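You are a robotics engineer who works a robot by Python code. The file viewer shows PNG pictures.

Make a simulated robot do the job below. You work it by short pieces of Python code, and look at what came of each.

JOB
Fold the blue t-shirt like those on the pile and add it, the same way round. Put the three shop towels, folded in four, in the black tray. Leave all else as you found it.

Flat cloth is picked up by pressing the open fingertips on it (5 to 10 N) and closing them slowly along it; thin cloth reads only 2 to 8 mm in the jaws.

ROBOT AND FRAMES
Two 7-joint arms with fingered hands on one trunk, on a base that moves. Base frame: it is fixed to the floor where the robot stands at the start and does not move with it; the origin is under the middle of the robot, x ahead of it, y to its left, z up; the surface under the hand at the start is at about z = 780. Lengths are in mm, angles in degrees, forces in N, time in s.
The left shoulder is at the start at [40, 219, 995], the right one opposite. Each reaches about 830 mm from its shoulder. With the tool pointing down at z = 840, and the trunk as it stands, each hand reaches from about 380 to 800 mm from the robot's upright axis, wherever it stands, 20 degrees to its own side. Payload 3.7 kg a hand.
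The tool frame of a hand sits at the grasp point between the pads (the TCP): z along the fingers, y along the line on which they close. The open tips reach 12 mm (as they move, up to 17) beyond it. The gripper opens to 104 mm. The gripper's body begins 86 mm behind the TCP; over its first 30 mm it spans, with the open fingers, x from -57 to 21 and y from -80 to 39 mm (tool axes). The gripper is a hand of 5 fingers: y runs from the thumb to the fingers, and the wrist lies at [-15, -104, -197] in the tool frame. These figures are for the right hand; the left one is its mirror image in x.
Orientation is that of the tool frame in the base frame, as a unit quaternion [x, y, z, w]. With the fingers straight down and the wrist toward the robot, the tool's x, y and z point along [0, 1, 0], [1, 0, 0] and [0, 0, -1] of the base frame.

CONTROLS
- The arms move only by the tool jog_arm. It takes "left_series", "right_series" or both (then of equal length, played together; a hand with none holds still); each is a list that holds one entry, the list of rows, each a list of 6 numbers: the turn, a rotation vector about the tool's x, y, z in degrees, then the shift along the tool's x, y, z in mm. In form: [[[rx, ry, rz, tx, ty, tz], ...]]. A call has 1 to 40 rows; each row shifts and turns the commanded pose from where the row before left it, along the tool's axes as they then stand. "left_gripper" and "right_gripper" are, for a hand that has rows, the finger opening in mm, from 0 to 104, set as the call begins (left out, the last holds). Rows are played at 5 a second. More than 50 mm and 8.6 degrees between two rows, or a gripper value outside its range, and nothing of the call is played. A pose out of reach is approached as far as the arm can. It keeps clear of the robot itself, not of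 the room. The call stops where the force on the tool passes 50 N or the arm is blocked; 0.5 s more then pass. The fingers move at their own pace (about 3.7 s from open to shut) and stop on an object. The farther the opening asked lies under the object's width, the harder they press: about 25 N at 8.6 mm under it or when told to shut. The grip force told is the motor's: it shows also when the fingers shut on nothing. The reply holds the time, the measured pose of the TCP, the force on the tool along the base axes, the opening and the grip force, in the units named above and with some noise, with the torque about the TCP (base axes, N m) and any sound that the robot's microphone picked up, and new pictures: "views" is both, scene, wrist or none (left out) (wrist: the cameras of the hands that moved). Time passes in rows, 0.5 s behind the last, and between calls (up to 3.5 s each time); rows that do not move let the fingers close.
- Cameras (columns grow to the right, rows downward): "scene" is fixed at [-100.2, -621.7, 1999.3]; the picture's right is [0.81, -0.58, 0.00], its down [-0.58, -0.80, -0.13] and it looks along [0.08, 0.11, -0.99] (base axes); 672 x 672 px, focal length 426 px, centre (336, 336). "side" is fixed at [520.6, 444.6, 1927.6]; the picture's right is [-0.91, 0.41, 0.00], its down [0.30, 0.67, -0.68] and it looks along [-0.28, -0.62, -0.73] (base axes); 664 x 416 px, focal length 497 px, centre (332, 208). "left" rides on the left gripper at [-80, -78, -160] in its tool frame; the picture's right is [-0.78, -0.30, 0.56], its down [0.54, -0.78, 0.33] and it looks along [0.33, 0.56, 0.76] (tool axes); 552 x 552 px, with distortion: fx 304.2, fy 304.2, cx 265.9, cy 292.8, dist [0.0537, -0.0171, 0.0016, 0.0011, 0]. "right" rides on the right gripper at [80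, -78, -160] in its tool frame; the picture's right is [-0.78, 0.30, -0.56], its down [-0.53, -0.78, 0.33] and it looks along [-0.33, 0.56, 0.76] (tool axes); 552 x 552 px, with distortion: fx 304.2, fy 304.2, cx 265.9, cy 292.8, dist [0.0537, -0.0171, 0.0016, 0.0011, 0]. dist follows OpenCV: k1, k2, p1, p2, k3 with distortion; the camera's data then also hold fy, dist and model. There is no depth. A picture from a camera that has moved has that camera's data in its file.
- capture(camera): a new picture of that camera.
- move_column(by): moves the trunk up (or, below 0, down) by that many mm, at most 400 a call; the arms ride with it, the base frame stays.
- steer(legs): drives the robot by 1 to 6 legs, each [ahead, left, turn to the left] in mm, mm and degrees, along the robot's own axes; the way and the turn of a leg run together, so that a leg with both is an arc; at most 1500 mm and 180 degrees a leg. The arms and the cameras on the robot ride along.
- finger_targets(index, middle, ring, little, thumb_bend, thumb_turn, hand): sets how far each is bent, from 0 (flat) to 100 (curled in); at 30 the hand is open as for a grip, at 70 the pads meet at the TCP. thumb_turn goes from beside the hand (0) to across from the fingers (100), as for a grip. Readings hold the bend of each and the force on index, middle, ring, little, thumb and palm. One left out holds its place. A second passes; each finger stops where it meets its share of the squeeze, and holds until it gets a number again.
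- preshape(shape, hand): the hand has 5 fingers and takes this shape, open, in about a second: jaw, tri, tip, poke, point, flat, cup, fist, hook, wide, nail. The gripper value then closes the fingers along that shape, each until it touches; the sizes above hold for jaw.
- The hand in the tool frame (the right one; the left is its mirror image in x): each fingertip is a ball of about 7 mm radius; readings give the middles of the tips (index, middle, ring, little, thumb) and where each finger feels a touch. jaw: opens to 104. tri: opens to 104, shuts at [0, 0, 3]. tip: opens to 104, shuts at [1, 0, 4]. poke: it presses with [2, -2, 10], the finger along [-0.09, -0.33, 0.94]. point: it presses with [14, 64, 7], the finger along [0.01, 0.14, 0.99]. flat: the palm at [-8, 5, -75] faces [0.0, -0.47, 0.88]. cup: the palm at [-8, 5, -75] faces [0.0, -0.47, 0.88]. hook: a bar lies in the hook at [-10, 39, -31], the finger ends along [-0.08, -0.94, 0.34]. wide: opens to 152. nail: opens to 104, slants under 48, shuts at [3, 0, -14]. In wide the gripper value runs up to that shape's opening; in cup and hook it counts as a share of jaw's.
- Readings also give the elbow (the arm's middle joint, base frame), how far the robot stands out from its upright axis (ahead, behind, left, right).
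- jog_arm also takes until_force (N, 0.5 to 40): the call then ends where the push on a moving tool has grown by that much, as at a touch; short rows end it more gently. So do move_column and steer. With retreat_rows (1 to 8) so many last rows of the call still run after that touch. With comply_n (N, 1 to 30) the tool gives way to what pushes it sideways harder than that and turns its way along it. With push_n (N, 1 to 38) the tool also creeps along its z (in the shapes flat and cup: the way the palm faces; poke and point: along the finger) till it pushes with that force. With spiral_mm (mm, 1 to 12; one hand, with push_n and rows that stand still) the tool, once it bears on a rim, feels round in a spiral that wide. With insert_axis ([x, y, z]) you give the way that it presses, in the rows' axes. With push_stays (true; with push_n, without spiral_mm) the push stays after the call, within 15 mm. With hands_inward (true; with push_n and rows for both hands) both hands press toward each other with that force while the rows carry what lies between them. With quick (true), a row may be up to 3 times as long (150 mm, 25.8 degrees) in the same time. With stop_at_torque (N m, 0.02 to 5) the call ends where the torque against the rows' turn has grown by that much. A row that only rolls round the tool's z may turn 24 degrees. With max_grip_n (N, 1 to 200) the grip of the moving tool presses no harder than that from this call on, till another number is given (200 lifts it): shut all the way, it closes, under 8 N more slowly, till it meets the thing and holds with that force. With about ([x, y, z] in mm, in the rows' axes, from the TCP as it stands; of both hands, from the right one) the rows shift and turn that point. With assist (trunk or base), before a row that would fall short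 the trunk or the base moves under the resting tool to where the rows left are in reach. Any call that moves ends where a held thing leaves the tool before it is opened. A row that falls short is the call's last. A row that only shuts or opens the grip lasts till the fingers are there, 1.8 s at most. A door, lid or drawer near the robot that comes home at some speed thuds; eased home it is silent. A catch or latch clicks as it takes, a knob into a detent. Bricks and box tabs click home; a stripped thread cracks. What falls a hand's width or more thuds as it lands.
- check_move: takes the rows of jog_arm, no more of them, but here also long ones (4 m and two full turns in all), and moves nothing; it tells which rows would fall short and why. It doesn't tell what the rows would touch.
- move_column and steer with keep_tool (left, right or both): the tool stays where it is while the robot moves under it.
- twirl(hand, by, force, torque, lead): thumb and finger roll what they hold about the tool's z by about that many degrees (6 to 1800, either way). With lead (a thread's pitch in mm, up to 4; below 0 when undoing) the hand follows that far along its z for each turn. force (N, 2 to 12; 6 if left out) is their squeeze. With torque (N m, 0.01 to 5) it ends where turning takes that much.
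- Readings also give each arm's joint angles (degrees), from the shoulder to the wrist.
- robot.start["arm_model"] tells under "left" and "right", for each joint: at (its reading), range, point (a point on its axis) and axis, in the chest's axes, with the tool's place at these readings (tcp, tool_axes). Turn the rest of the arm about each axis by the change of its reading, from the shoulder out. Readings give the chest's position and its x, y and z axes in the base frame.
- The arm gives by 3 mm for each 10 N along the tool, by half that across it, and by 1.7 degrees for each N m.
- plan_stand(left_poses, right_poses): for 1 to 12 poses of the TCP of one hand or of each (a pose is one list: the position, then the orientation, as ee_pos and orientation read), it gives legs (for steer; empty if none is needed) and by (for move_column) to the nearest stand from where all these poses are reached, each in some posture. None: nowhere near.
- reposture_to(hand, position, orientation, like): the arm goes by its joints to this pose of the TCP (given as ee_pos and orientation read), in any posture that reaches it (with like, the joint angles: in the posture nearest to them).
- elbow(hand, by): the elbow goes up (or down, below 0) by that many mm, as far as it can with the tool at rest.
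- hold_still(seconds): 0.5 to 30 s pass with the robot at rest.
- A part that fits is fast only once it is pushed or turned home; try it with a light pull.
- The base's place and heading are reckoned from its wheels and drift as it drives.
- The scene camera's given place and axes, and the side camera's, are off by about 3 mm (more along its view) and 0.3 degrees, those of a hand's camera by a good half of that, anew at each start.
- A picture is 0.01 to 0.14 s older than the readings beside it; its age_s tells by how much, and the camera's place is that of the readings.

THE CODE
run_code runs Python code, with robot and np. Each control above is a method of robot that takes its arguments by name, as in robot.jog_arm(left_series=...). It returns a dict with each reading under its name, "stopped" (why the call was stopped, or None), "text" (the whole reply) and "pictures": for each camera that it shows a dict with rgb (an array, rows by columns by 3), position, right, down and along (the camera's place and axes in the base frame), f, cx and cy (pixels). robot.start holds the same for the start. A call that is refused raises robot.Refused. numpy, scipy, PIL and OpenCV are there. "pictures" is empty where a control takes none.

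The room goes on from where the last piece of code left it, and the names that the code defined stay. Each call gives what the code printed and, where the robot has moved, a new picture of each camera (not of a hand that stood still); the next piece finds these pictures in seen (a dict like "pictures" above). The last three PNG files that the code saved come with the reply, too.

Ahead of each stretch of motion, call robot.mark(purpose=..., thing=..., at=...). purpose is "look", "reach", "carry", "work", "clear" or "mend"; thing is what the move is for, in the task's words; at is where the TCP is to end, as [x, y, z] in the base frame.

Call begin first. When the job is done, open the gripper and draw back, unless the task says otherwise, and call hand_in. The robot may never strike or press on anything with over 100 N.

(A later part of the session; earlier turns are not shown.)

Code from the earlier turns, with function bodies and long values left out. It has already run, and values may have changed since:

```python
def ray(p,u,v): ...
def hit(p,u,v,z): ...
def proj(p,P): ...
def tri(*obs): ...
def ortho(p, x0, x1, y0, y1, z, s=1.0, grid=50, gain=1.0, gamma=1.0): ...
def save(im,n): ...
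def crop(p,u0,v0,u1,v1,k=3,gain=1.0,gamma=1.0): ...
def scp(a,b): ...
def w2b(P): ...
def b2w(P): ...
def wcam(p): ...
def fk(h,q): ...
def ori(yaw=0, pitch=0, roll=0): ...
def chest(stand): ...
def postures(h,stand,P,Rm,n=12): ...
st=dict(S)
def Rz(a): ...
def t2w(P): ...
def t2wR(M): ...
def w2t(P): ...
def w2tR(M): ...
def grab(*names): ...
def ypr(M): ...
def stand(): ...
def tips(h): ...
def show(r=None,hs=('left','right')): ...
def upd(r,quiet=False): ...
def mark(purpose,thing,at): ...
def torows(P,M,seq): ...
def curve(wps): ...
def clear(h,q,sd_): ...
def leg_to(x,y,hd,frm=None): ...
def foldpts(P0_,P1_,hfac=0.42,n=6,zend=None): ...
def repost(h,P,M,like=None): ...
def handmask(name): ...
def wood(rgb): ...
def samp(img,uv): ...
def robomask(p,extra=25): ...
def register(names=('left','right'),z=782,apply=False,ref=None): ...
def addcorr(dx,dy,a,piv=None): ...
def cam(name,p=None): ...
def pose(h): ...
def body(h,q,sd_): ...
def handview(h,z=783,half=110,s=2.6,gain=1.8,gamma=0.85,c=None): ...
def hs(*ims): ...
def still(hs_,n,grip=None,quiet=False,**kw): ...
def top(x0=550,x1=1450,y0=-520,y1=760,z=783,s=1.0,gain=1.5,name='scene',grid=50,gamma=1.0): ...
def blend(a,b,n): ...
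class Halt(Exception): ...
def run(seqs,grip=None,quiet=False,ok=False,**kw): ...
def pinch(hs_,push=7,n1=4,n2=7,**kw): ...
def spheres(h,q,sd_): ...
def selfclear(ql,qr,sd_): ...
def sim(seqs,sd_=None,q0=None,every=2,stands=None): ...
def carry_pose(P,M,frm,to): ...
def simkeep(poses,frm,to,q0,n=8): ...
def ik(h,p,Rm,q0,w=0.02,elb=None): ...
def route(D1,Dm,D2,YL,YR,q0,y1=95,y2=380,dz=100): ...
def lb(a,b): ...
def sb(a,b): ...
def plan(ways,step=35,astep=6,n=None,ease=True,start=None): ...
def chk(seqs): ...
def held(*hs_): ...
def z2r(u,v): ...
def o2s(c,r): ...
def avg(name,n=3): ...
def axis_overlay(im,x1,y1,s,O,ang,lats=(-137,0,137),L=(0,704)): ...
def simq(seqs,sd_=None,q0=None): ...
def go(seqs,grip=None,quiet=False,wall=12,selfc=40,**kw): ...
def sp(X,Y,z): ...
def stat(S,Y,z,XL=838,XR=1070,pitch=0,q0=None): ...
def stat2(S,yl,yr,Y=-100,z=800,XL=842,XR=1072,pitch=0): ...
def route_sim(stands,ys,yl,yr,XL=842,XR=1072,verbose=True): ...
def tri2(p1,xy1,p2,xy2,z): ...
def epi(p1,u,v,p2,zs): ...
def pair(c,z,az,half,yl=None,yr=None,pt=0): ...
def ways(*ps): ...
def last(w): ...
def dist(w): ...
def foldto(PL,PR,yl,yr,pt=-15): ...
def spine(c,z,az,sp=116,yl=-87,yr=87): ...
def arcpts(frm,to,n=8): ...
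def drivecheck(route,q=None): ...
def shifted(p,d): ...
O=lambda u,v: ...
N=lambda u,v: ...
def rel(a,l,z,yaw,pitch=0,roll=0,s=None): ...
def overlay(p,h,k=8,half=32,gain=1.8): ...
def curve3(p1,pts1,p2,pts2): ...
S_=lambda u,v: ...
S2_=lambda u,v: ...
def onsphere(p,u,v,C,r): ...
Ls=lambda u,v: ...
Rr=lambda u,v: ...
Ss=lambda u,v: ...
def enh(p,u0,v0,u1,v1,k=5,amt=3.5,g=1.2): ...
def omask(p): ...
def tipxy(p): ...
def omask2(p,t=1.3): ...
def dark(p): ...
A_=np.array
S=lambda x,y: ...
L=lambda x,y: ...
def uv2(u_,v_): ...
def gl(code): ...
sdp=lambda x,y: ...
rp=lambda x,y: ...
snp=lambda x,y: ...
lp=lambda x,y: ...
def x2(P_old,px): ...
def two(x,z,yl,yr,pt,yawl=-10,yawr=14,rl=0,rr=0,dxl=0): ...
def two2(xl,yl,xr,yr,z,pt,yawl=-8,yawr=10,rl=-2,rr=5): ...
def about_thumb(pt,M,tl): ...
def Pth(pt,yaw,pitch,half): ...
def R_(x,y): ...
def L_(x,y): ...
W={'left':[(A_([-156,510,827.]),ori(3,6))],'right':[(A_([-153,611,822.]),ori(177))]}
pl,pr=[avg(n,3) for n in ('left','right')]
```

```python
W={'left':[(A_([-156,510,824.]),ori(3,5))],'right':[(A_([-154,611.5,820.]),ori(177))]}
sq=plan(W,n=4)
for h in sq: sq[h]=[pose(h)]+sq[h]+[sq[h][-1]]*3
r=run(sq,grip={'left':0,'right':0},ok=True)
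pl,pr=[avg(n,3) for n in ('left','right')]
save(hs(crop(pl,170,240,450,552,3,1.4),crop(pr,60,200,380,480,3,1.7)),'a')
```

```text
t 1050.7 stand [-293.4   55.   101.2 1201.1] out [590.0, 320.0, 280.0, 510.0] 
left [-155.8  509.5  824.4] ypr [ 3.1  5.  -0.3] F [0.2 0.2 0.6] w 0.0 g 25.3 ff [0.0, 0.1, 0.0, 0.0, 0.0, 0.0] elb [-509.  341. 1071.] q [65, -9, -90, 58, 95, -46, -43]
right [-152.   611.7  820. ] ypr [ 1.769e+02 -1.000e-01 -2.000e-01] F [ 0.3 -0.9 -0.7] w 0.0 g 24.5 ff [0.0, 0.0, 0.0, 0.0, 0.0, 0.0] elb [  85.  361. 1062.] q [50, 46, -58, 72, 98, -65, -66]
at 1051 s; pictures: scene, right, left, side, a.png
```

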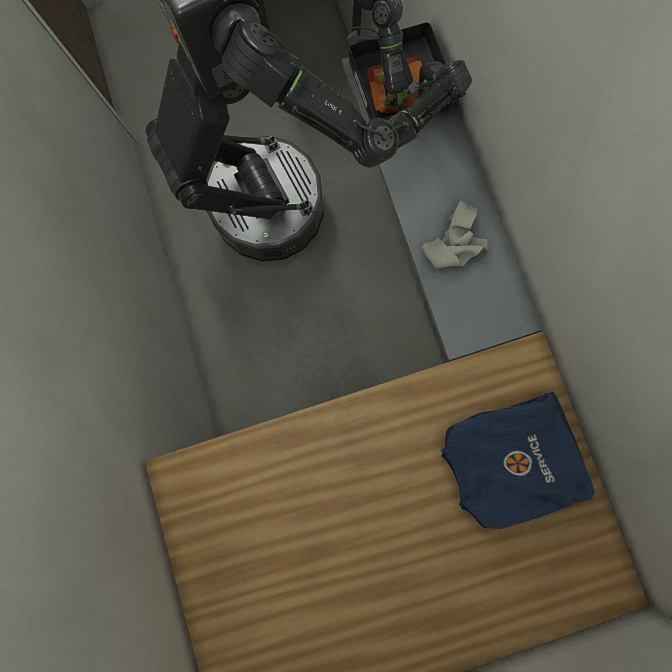

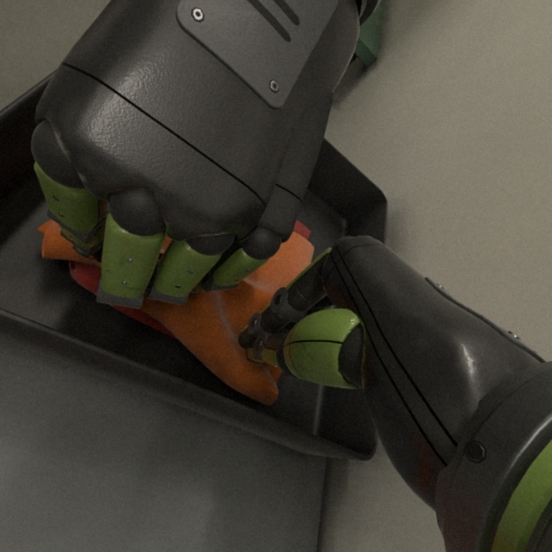

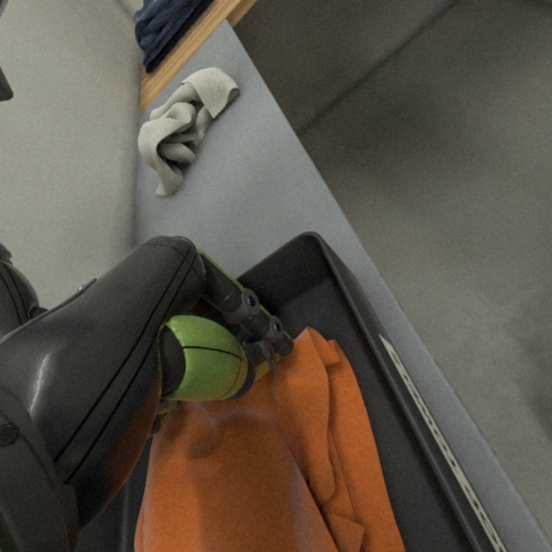

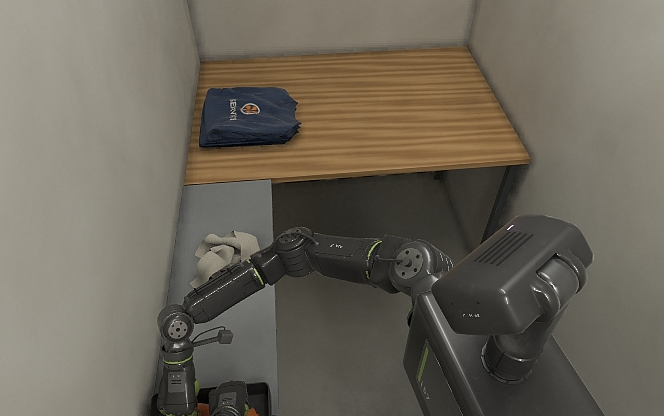

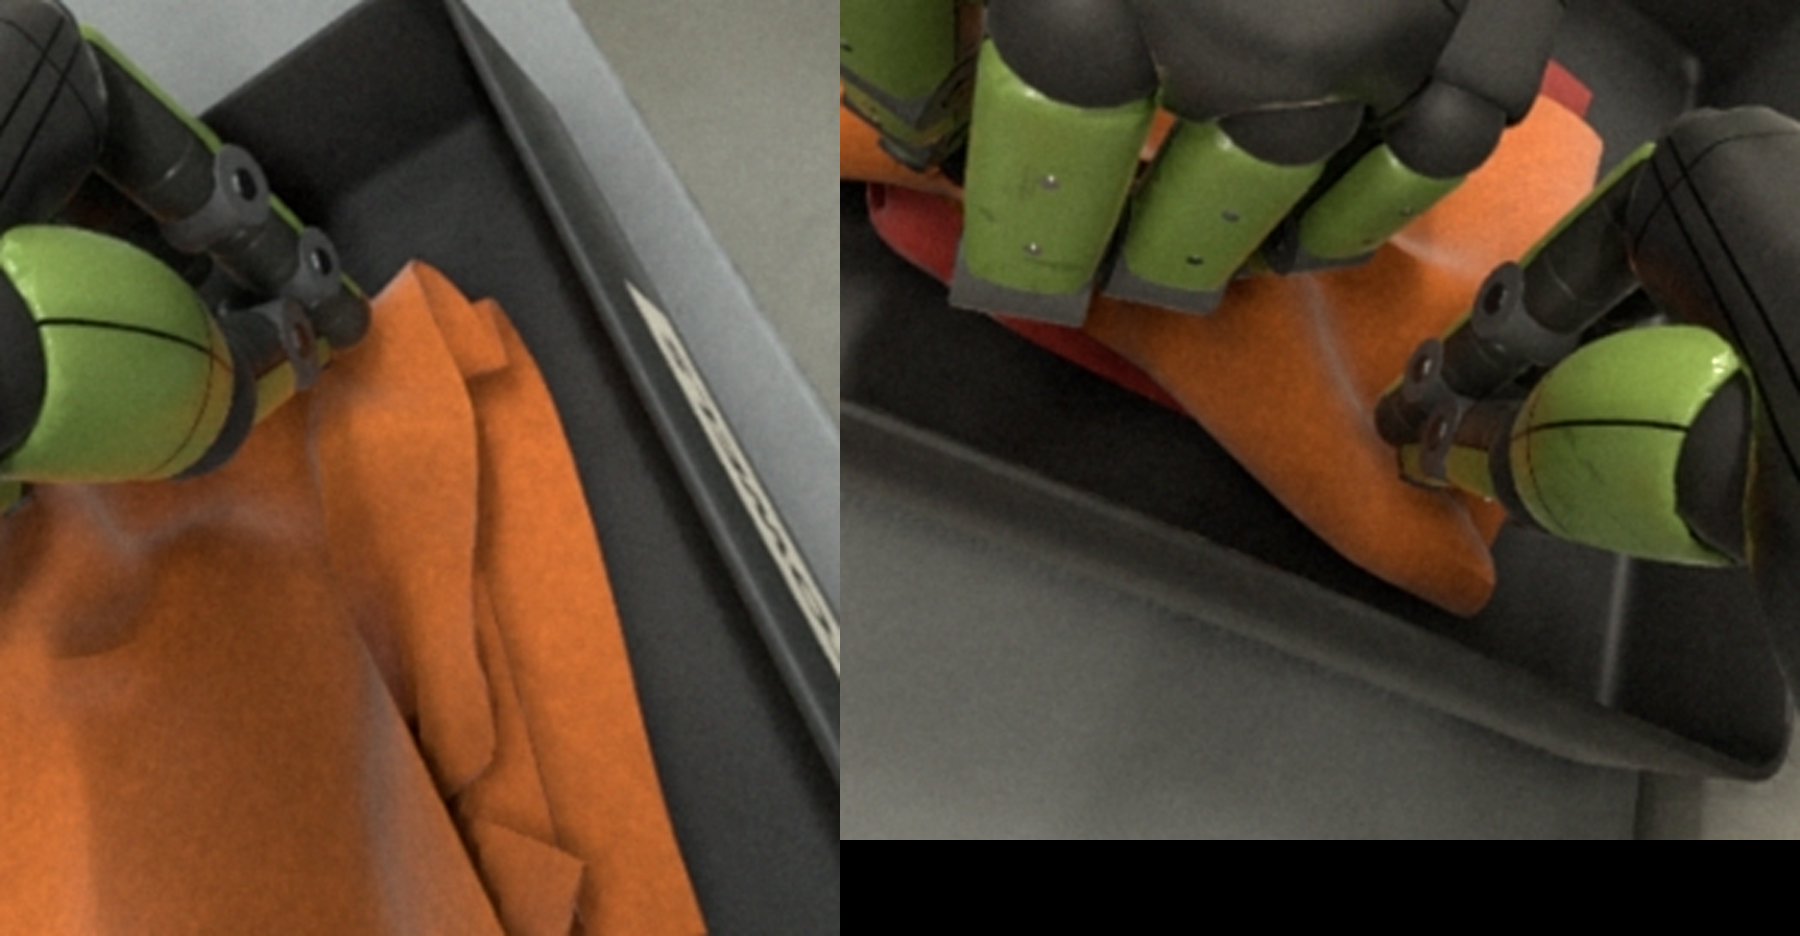

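```python
print(st['left_fingertips'],st['right_fingertips'])
W={'left':[(A_([-160,509.5,850.]),ori(3,2))],'right':[(A_([-159,612,849.]),ori(177))]}
r=go(plan(W,step=10),selfc=12)
print(st['left_fingertips'],st['right_fingertips'])
pl,pr=[avg(n,3) for n in ('left','right')]
save(hs(crop(pl,170,240,450,552,3,1.4),crop(pr,60,200,380,480,3,1.7)),'a')
```

```text
[[-6.8, -0.8, 2.8], [13.5, 3.1, 5.1], [28.2, 0.3, 0.4], [42.5, 2.2, -11.8], [2.1, 0.7, 0.9]] [[8.2, 2.8, 4.1], [-9.0, 3.6, 4.4], [-28.7, -0.7, 1.0], [-43.3, 1.6, -11.9], [-0.5, 0.3, 3.6]]
sim left 5 rows (100, 'palm-shelf', 0) ikerr 0.0 q [69, -9, -90, 59, 94, -49, -39] elb [-507.  348. 1090.]
sim right 5 rows (40, 'wr-Lwall', 4) ikerr 0.0 q [53, 46, -58, 74, 98, -67, -62] elb [  87.  367. 1071.]
   self (16, 'Lpalm-Rpalm', 2)
t 1052.2 stand [-293.4   55.   101.2 1201.1] out [590.0, 320.0, 280.0, 520.0] 
left [-160.8  509.2  849.8] ypr [2.7 1.8 0.2] F [0.5 0.1 0.3] w 0.0 g 24.7 ff [0.0, 0.1, 0.0, 0.0, 0.1, 0.0] elb [-512.  350. 1091.] q [69, -8, -90, 61, 93, -49, -38]
right [-158.1  612.   848.2] ypr [1.771e+02 1.000e-01 2.000e-01] F [ 0.3 -0.7 -0.5] w 0.0 g 4.4 ff [0.0, 0.0, 0.0, 0.0, 0.0, 0.0] elb [  88.  365. 1071.] q [53, 46, -57, 75, 97, -67, -62]
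[[-6.8, -0.8, 2.8], [13.5, 3.1, 5.1], [28.2, 0.3, 0.4], [42.5, 2.2, -11.8], [2.1, 0.7, 0.9]] [[6.0, 4.6, 5.5], [-11.3, 4.3, 3.6], [-28.1, 2.7, 0.7], [-43.1, 5.0, -11.2], [-0.6, -4.6, 3.6]]
at 1052 s; pictures: scene, right, left, side, a.png
```

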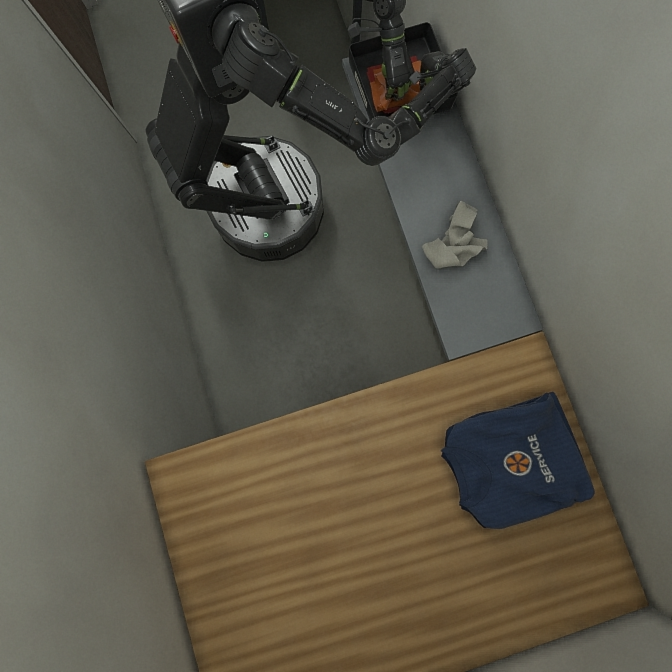

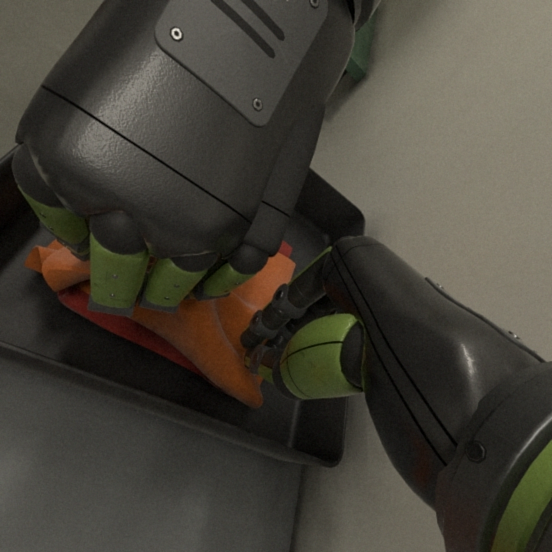

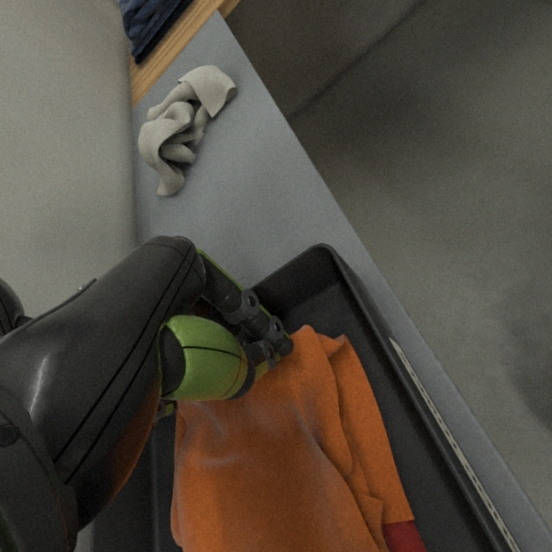

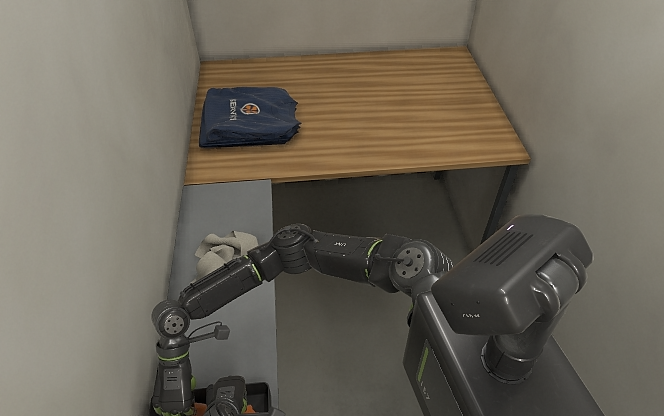

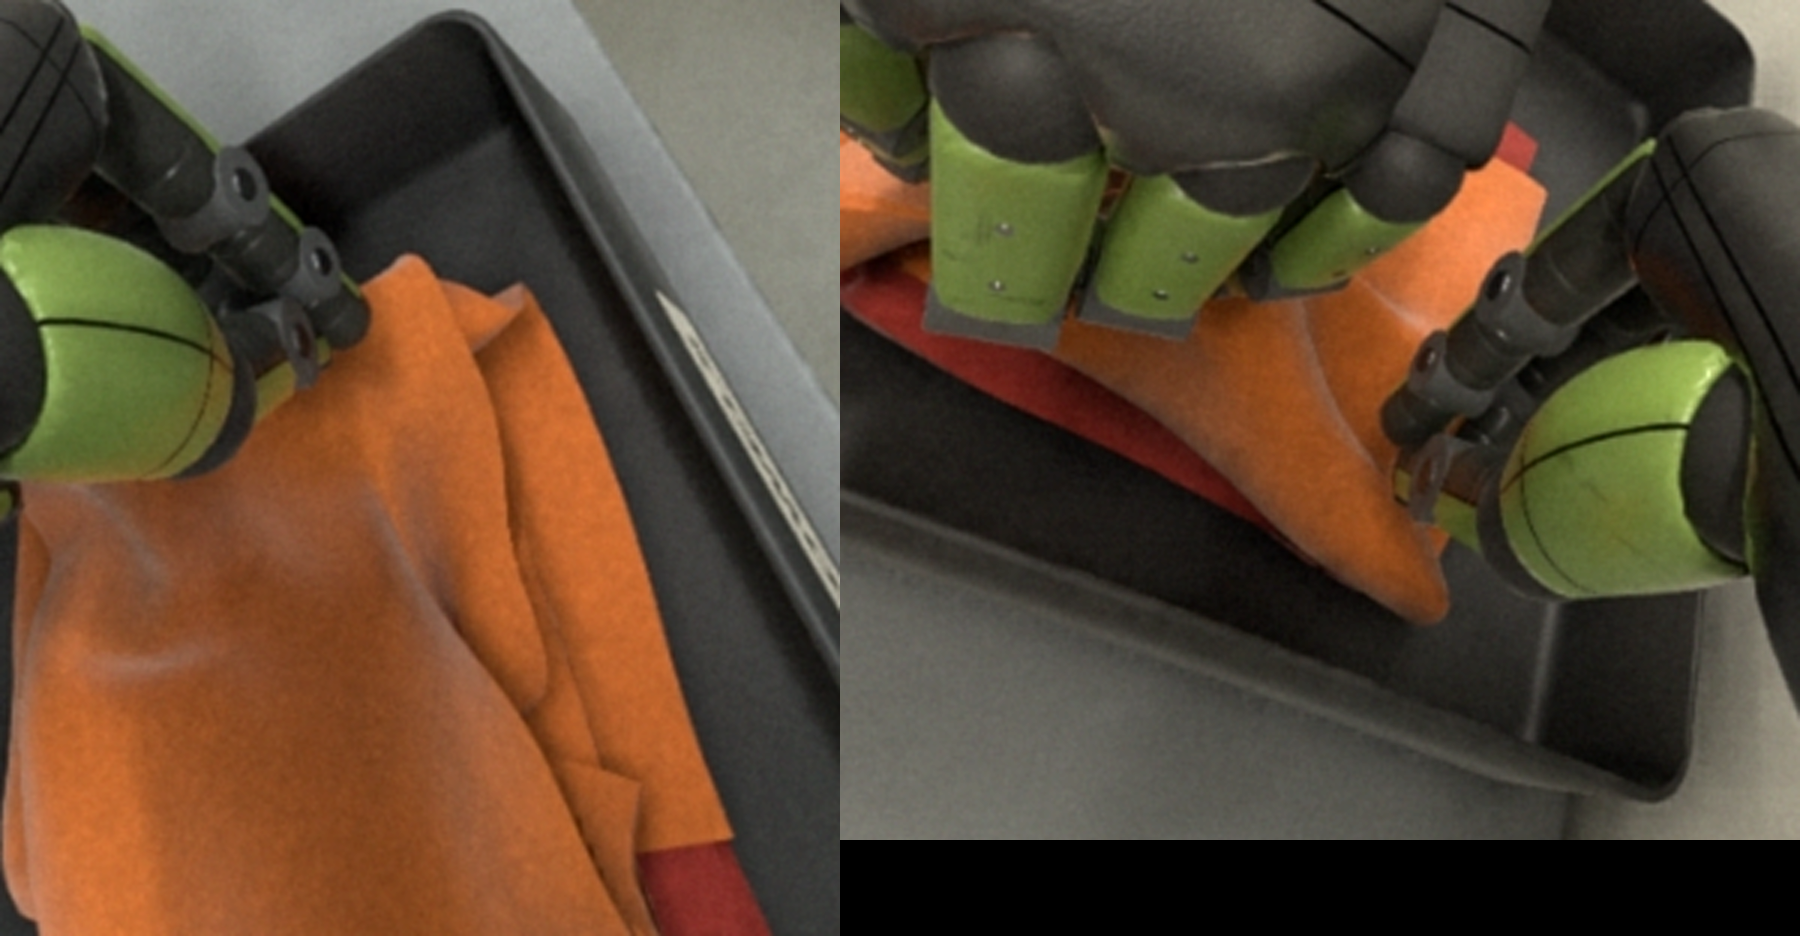

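```python
pl,pr,pd,ps=[avg(n,5) for n in ('left','right','side','scene')]
for q in [(1300,300),(1330,400),(1390,480),(1435,615),(1250,490),(1100,370)]:
    u,v=60+(q[0]-840)/3,200+q[1]/3
    print(q,[hit(pr,u,v,z).round().tolist() for z in (810,825,840)])
save(hs(enh(pr,10,210,320,440,3,2.0,1.7),enh(pl,150,300,440,552,3,2.0,1.3)),'a')
save(hs(crop(ps,340,20,470,140,6,1.6),crop(pd,140,360,290,416,6,1.6)),'b')
```

```text
(1300, 300) [[-194.0, 582.0, 810.0], [-186.0, 578.0, 825.0], [-177.0, 574.0, 840.0]]
(1330, 400) [[-174.0, 599.0, 810.0], [-167.0, 594.0, 825.0], [-160.0, 589.0, 840.0]]
(1390, 480) [[-163.0, 621.0, 810.0], [-157.0, 615.0, 825.0], [-151.0, 608.0, 840.0]]
(1435, 615) [[-138.0, 644.0, 810.0], [-134.0, 635.0, 825.0], [-129.0, 627.0, 840.0]]
(1250, 490) [[-146.0, 589.0, 810.0], [-141.0, 585.0, 825.0], [-136.0, 580.0, 840.0]]
(1100, 370) [[-155.0, 548.0, 810.0], [-150.0, 547.0, 825.0], [-145.0, 545.0, 840.0]]
at 1052 s; pictures: a.png, b.png
```

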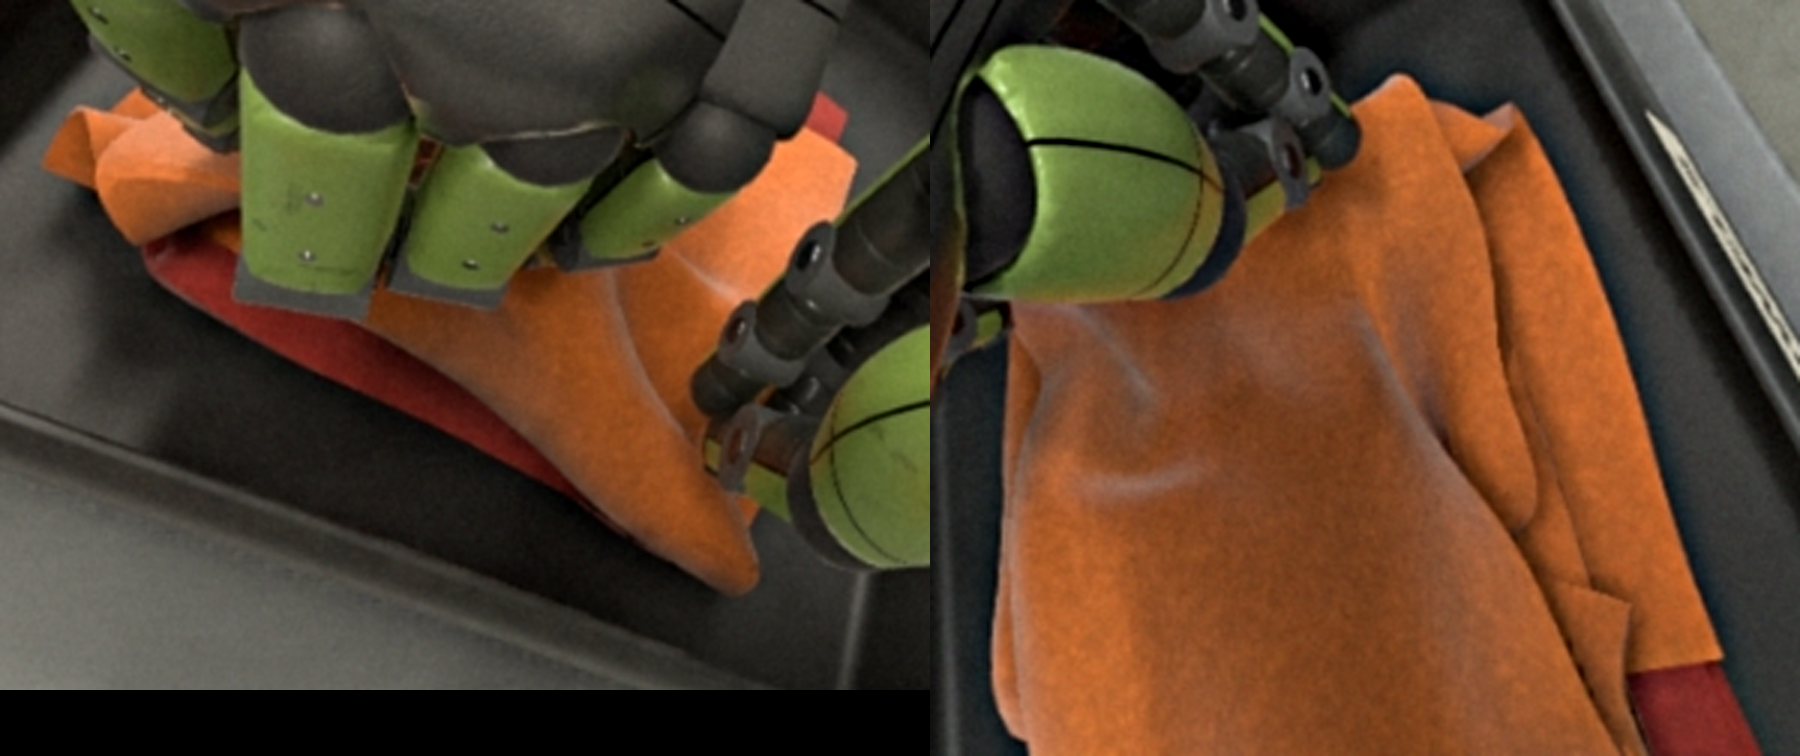

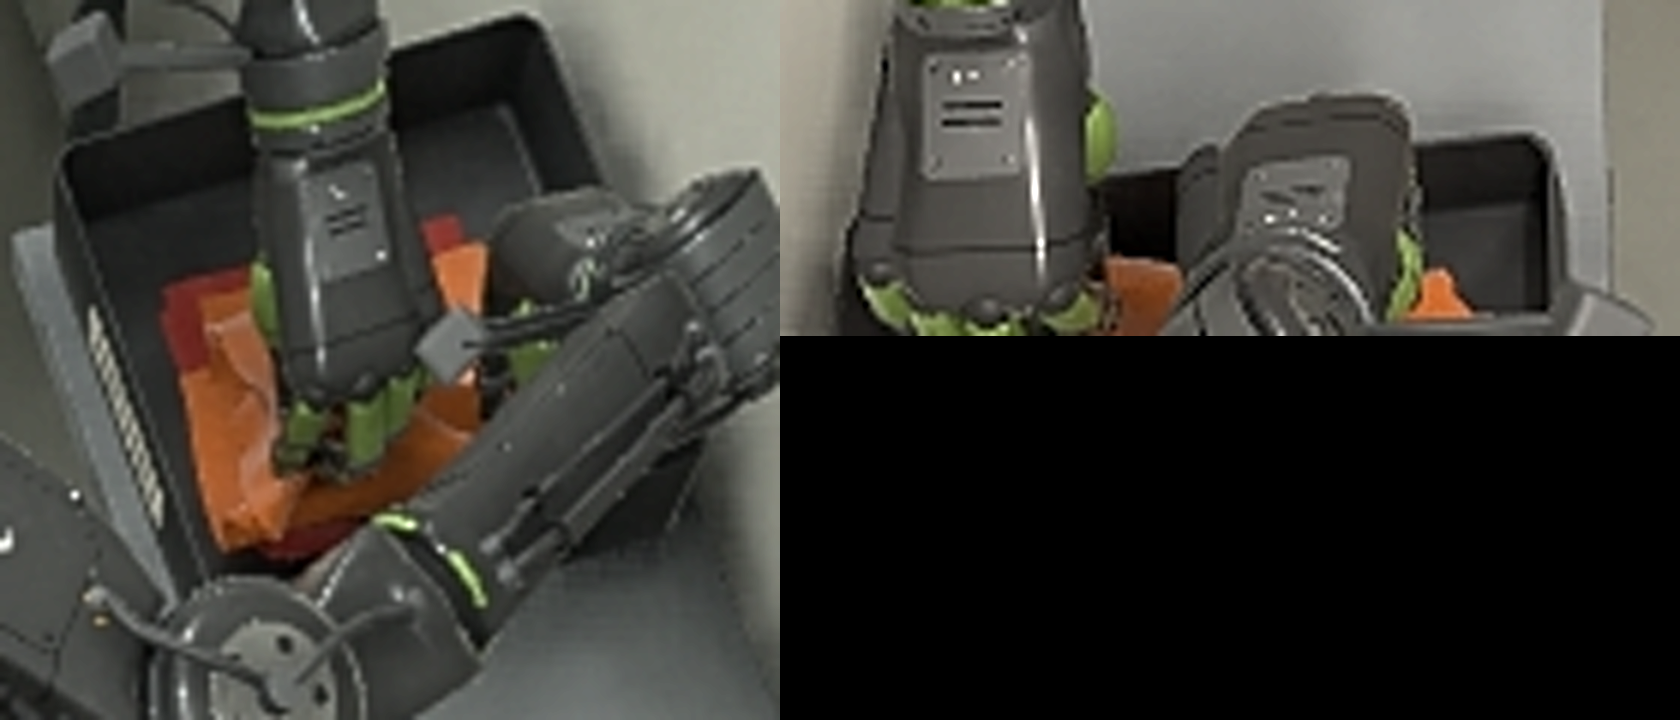

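```python
W={'left':[(A_([-174,503,886.]),ori(3,0))],'right':[(A_([-165,612,880.]),ori(177))]}
r=go(plan(W,step=10),grip={'right':38},selfc=12)
pl,pr=[avg(n,4) for n in ('left','right')]
save(hs(enh(pr,10,210,340,460,3,1.6,1.7),enh(pl,150,280,440,552,3,1.6,1.3)),'a')
```

```text
sim left 6 rows (127, 'palm-shelf', 0) ikerr 0.0 q [74, -6, -90, 67, 93, -52, -32] elb [-526.  356. 1113.]
sim right 6 rows (40, 'wr-Lwall', 0) ikerr 0.0 q [55, 47, -57, 77, 97, -69, -58] elb [  90.  370. 1082.]
   self (18, 'Lpalm-Rpalm', 0)
t 1054.1 stand [-293.4   55.   101.2 1201.1] out [590.0, 320.0, 280.0, 520.0] 
left [-173.1  502.8  885.9] ypr [ 3.   0.3 -0.3] F [ 0.3 -0.  -0.1] w 0.0 g 25.3 ff [0.0, 0.0, 0.1, 0.1, 0.0, 0.0] elb [-530.  356. 1112.] q [73, -5, -90, 68, 92, -52, -31]
right [-165.2  612.2  881. ] ypr [1.771e+02 1.000e-01 2.000e-01] F [ 0.5 -0.7 -0.5] w 37.4 g 0.0 ff [0.0, 0.0, 0.1, 0.0, 0.1, 0.0] elb [  90.  368. 1082.] q [55, 47, -56, 78, 97, -70, -58]
at 1054 s; pictures: scene, right, left, side, a.png
```

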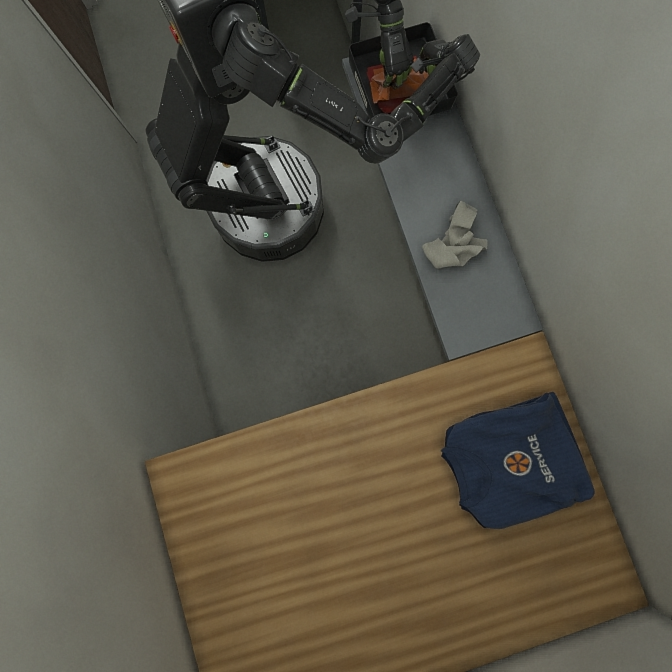

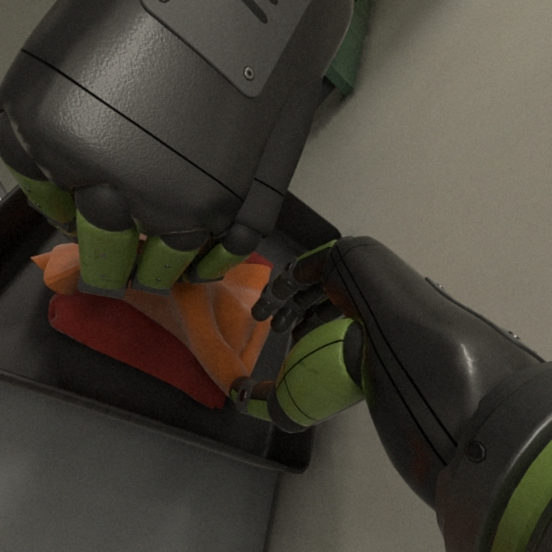

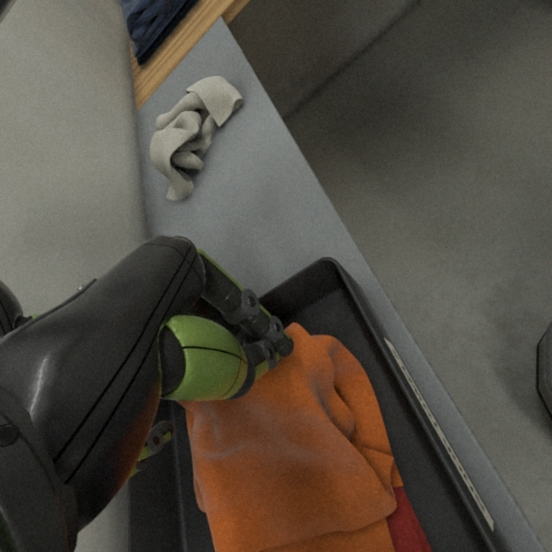

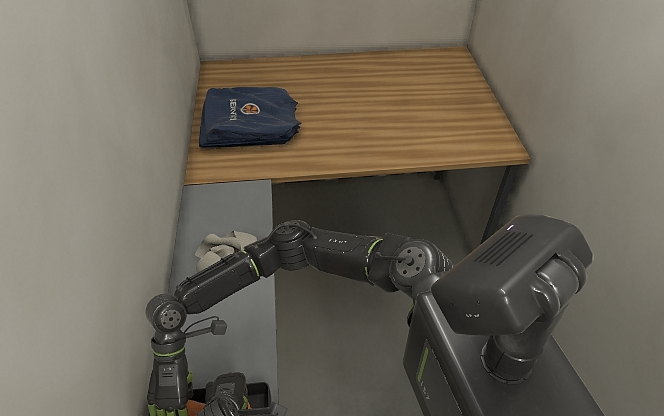

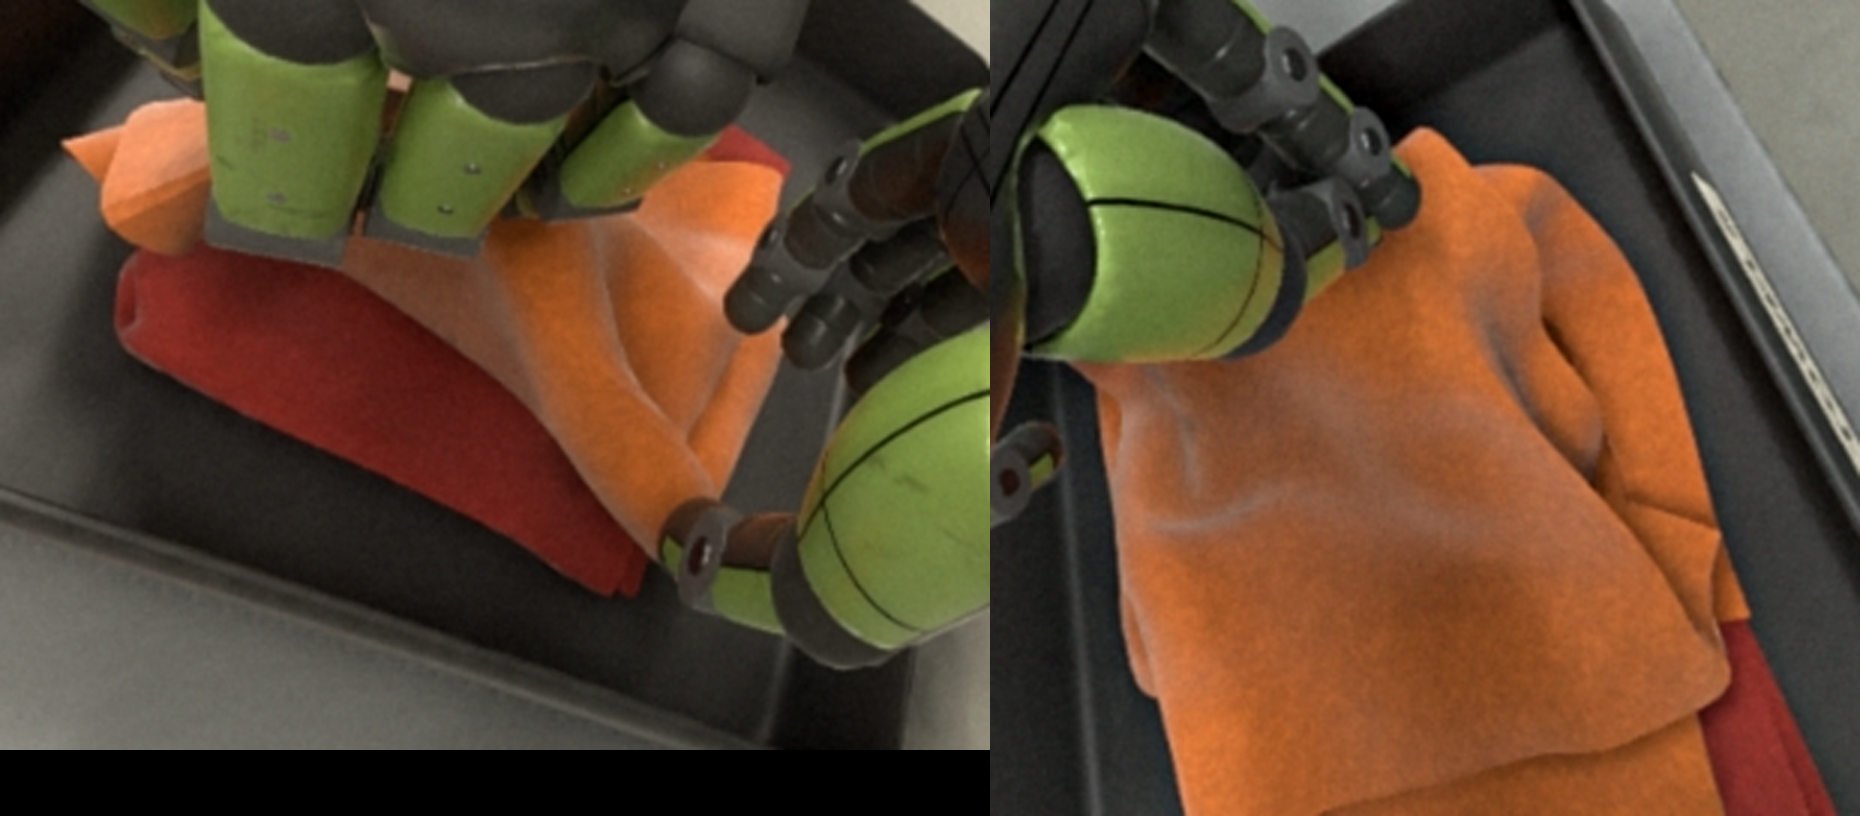

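```python
for q in [(600,250),(615,340),(660,410),(700,460),(520,330),(560,430),(640,530),(420,320),(610,595),(125,345)]:
    u,v=10+q[0]/3,210+q[1]/3
    print(q,[hit(pr,u,v,z).round().tolist() for z in (795,810,825,840,855)])
print(tips('right').round(), pr['position'].round())
ps,pd=[avg(n,5) for n in ('scene','side')]
save(hs(crop(ps,340,20,470,140,6,1.6),crop(pd,140,360,290,416,6,1.6)),'b')
save(hs(handview('right',835,100,3.5,1.7,c=[-190,570]),handview('left',835,100,3.5,1.4,c=[-190,570])),'a')
```

```text
(600, 250) [[-232.0, 590.0, 795.0], [-223.0, 586.0, 810.0], [-215.0, 582.0, 825.0], [-206.0, 579.0, 840.0], [-198.0, 575.0, 855.0]]
(615, 340) [[-207.0, 605.0, 795.0], [-200.0, 601.0, 810.0], [-193.0, 596.0, 825.0], [-186.0, 591.0, 840.0], [-179.0, 587.0, 855.0]]
(660, 410) [[-194.0, 627.0, 795.0], [-188.0, 621.0, 810.0], [-181.0, 615.0, 825.0], [-175.0, 609.0, 840.0], [-169.0, 603.0, 855.0]]
(700, 460) [[-186.0, 645.0, 795.0], [-180.0, 638.0, 810.0], [-174.0, 631.0, 825.0], [-168.0, 624.0, 840.0], [-163.0, 617.0, 855.0]]
(520, 330) [[-196.0, 578.0, 795.0], [-190.0, 575.0, 810.0], [-183.0, 572.0, 825.0], [-177.0, 569.0, 840.0], [-171.0, 566.0, 855.0]]
(560, 430) [[-175.0, 600.0, 795.0], [-170.0, 596.0, 810.0], [-165.0, 592.0, 825.0], [-160.0, 587.0, 840.0], [-155.0, 583.0, 855.0]]
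(640, 530) [[-159.0, 633.0, 795.0], [-155.0, 627.0, 810.0], [-151.0, 621.0, 825.0], [-147.0, 614.0, 840.0], [-143.0, 608.0, 855.0]]
(420, 320) [[-186.0, 553.0, 795.0], [-180.0, 551.0, 810.0], [-174.0, 550.0, 825.0], [-168.0, 548.0, 840.0], [-163.0, 547.0, 855.0]]
(610, 595) [[-140.0, 631.0, 795.0], [-137.0, 625.0, 810.0], [-134.0, 619.0, 825.0], [-131.0, 613.0, 840.0], [-128.0, 606.0, 855.0]]
(125, 345) [[-150.0, 500.0, 795.0], [-146.0, 502.0, 810.0], [-143.0, 503.0, 825.0], [-139.0, 505.0, 840.0], [-136.0, 507.0, 855.0]]
[[-192.  608.  877.]
 [-191.  624.  877.]
 [-190.  641.  879.]
 [-191.  657.  892.]
 [-138.  611.  878.]] [ -91.  529. 1042.]
at 1054 s; pictures: b.png, a.png
```

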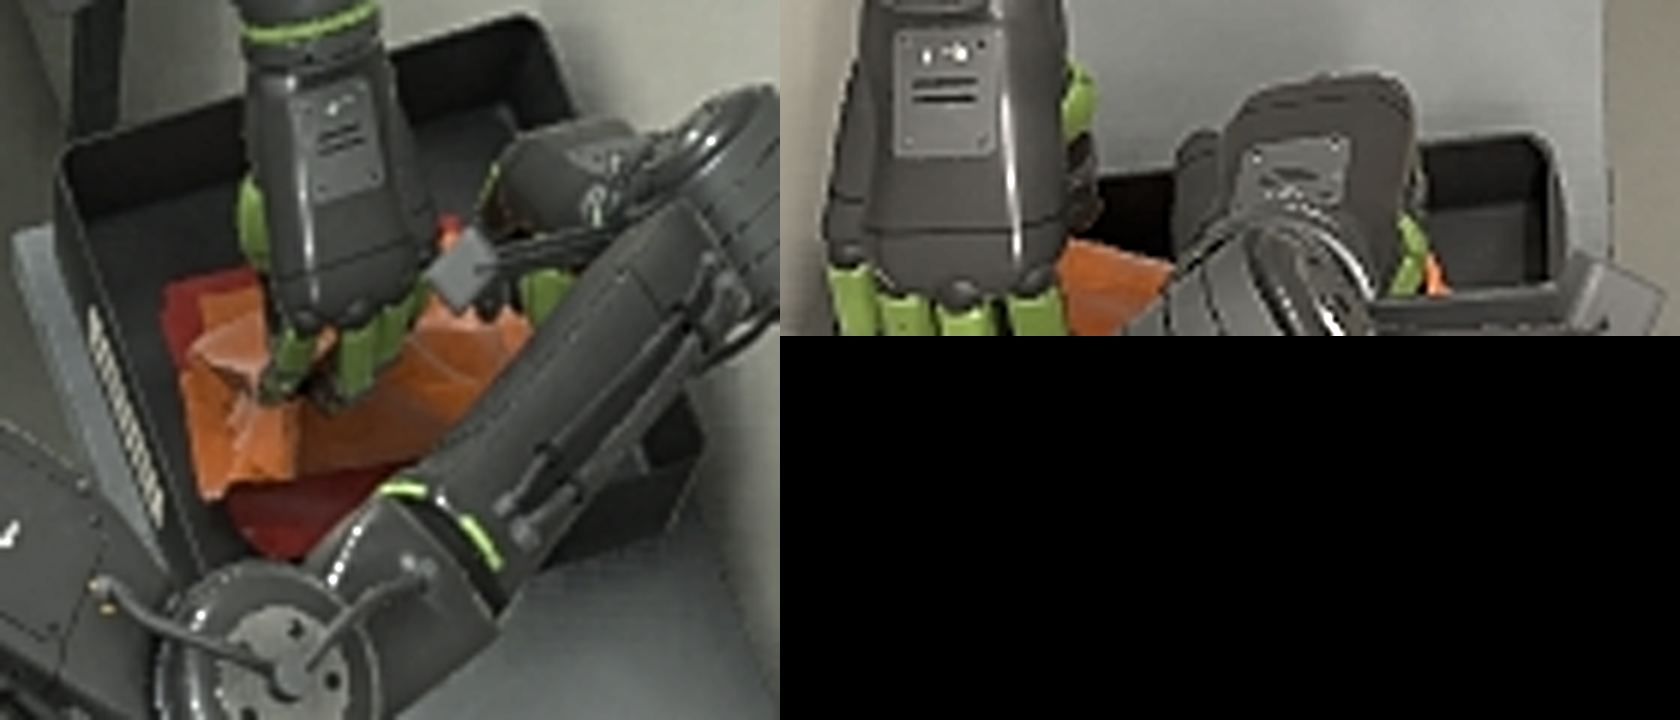

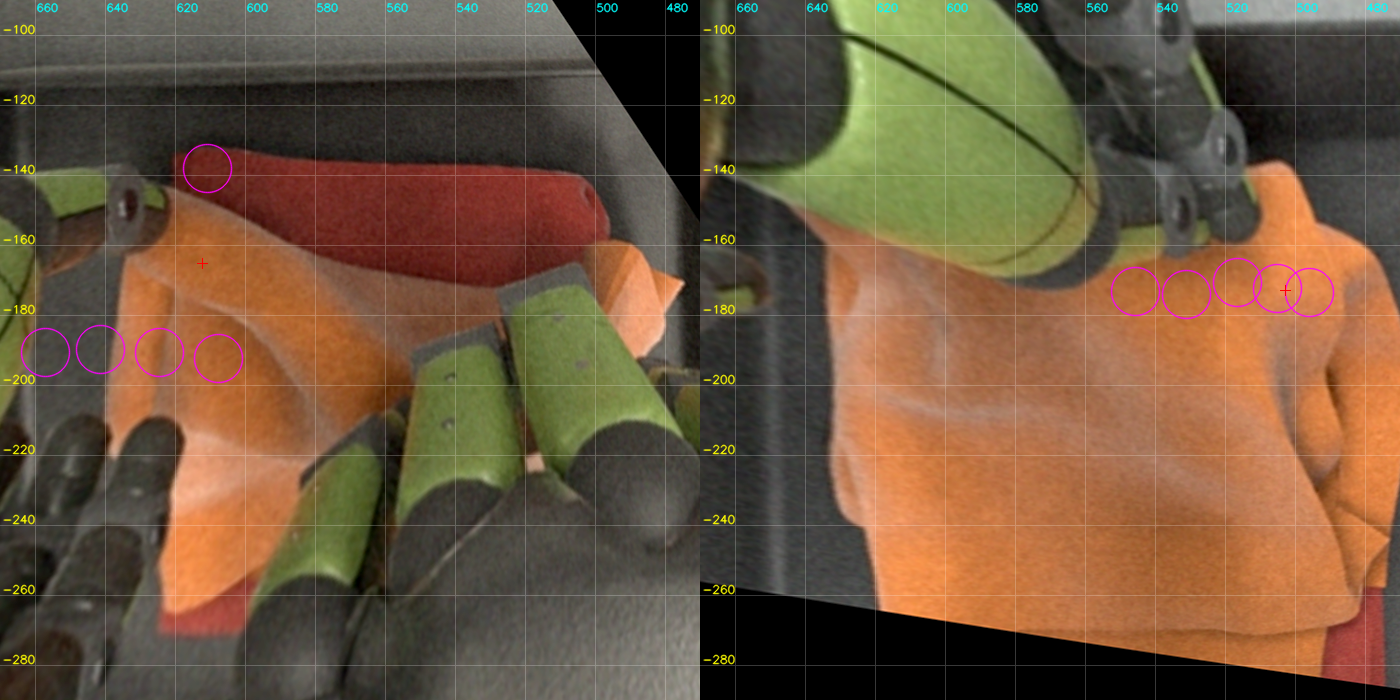

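```python
W={'right':[(A_([-163,609,850.]),ori(177,6)),(A_([-164,608,819.]),ori(177,10))]}
r=go(plan(W,step=12),selfc=10,until_force=4,ok=True)
pl,pr=[avg(n,3) for n in ('left','right')]
save(hs(enh(pr,60,210,340,460,3,1.6,1.7),enh(pl,100,280,440,552,3,1.6,1.3)),'a')
```

```text
sim right 7 rows (40, 'wr-Lwall', 0) ikerr 0.0 q [45, 45, -51, 68, 106, -64, -75] elb [  86.  350. 1044.]
   self (16, 'Llf-Rpalm', 4)
t 1057.0 stand [-293.4   55.   101.2 1201.1] out [580.0, 320.0, 280.0, 510.0] 
left [-173.2  503.   885.8] ypr [ 3.   0.3 -0.3] F [ 0.3  0.2 -0.2] w 0.0 g 24.6 ff [0.0, 0.0, 0.0, 0.0, 0.0, 0.0] elb [-530.  356. 1112.] q [73, -5, -90, 68, 92, -52, -31]
right [-164.3  607.8  818. ] ypr [176.8   9.9  -0.2] F [-0.  -0.9 -0.1] w 37.4 g 0.1 ff [0.0, 0.0, 0.0, 0.0, 0.1, 0.0] elb [  87.  347. 1044.] q [44, 45, -51, 70, 106, -63, -74]
at 1058 s; pictures: scene, right, side, a.png
```

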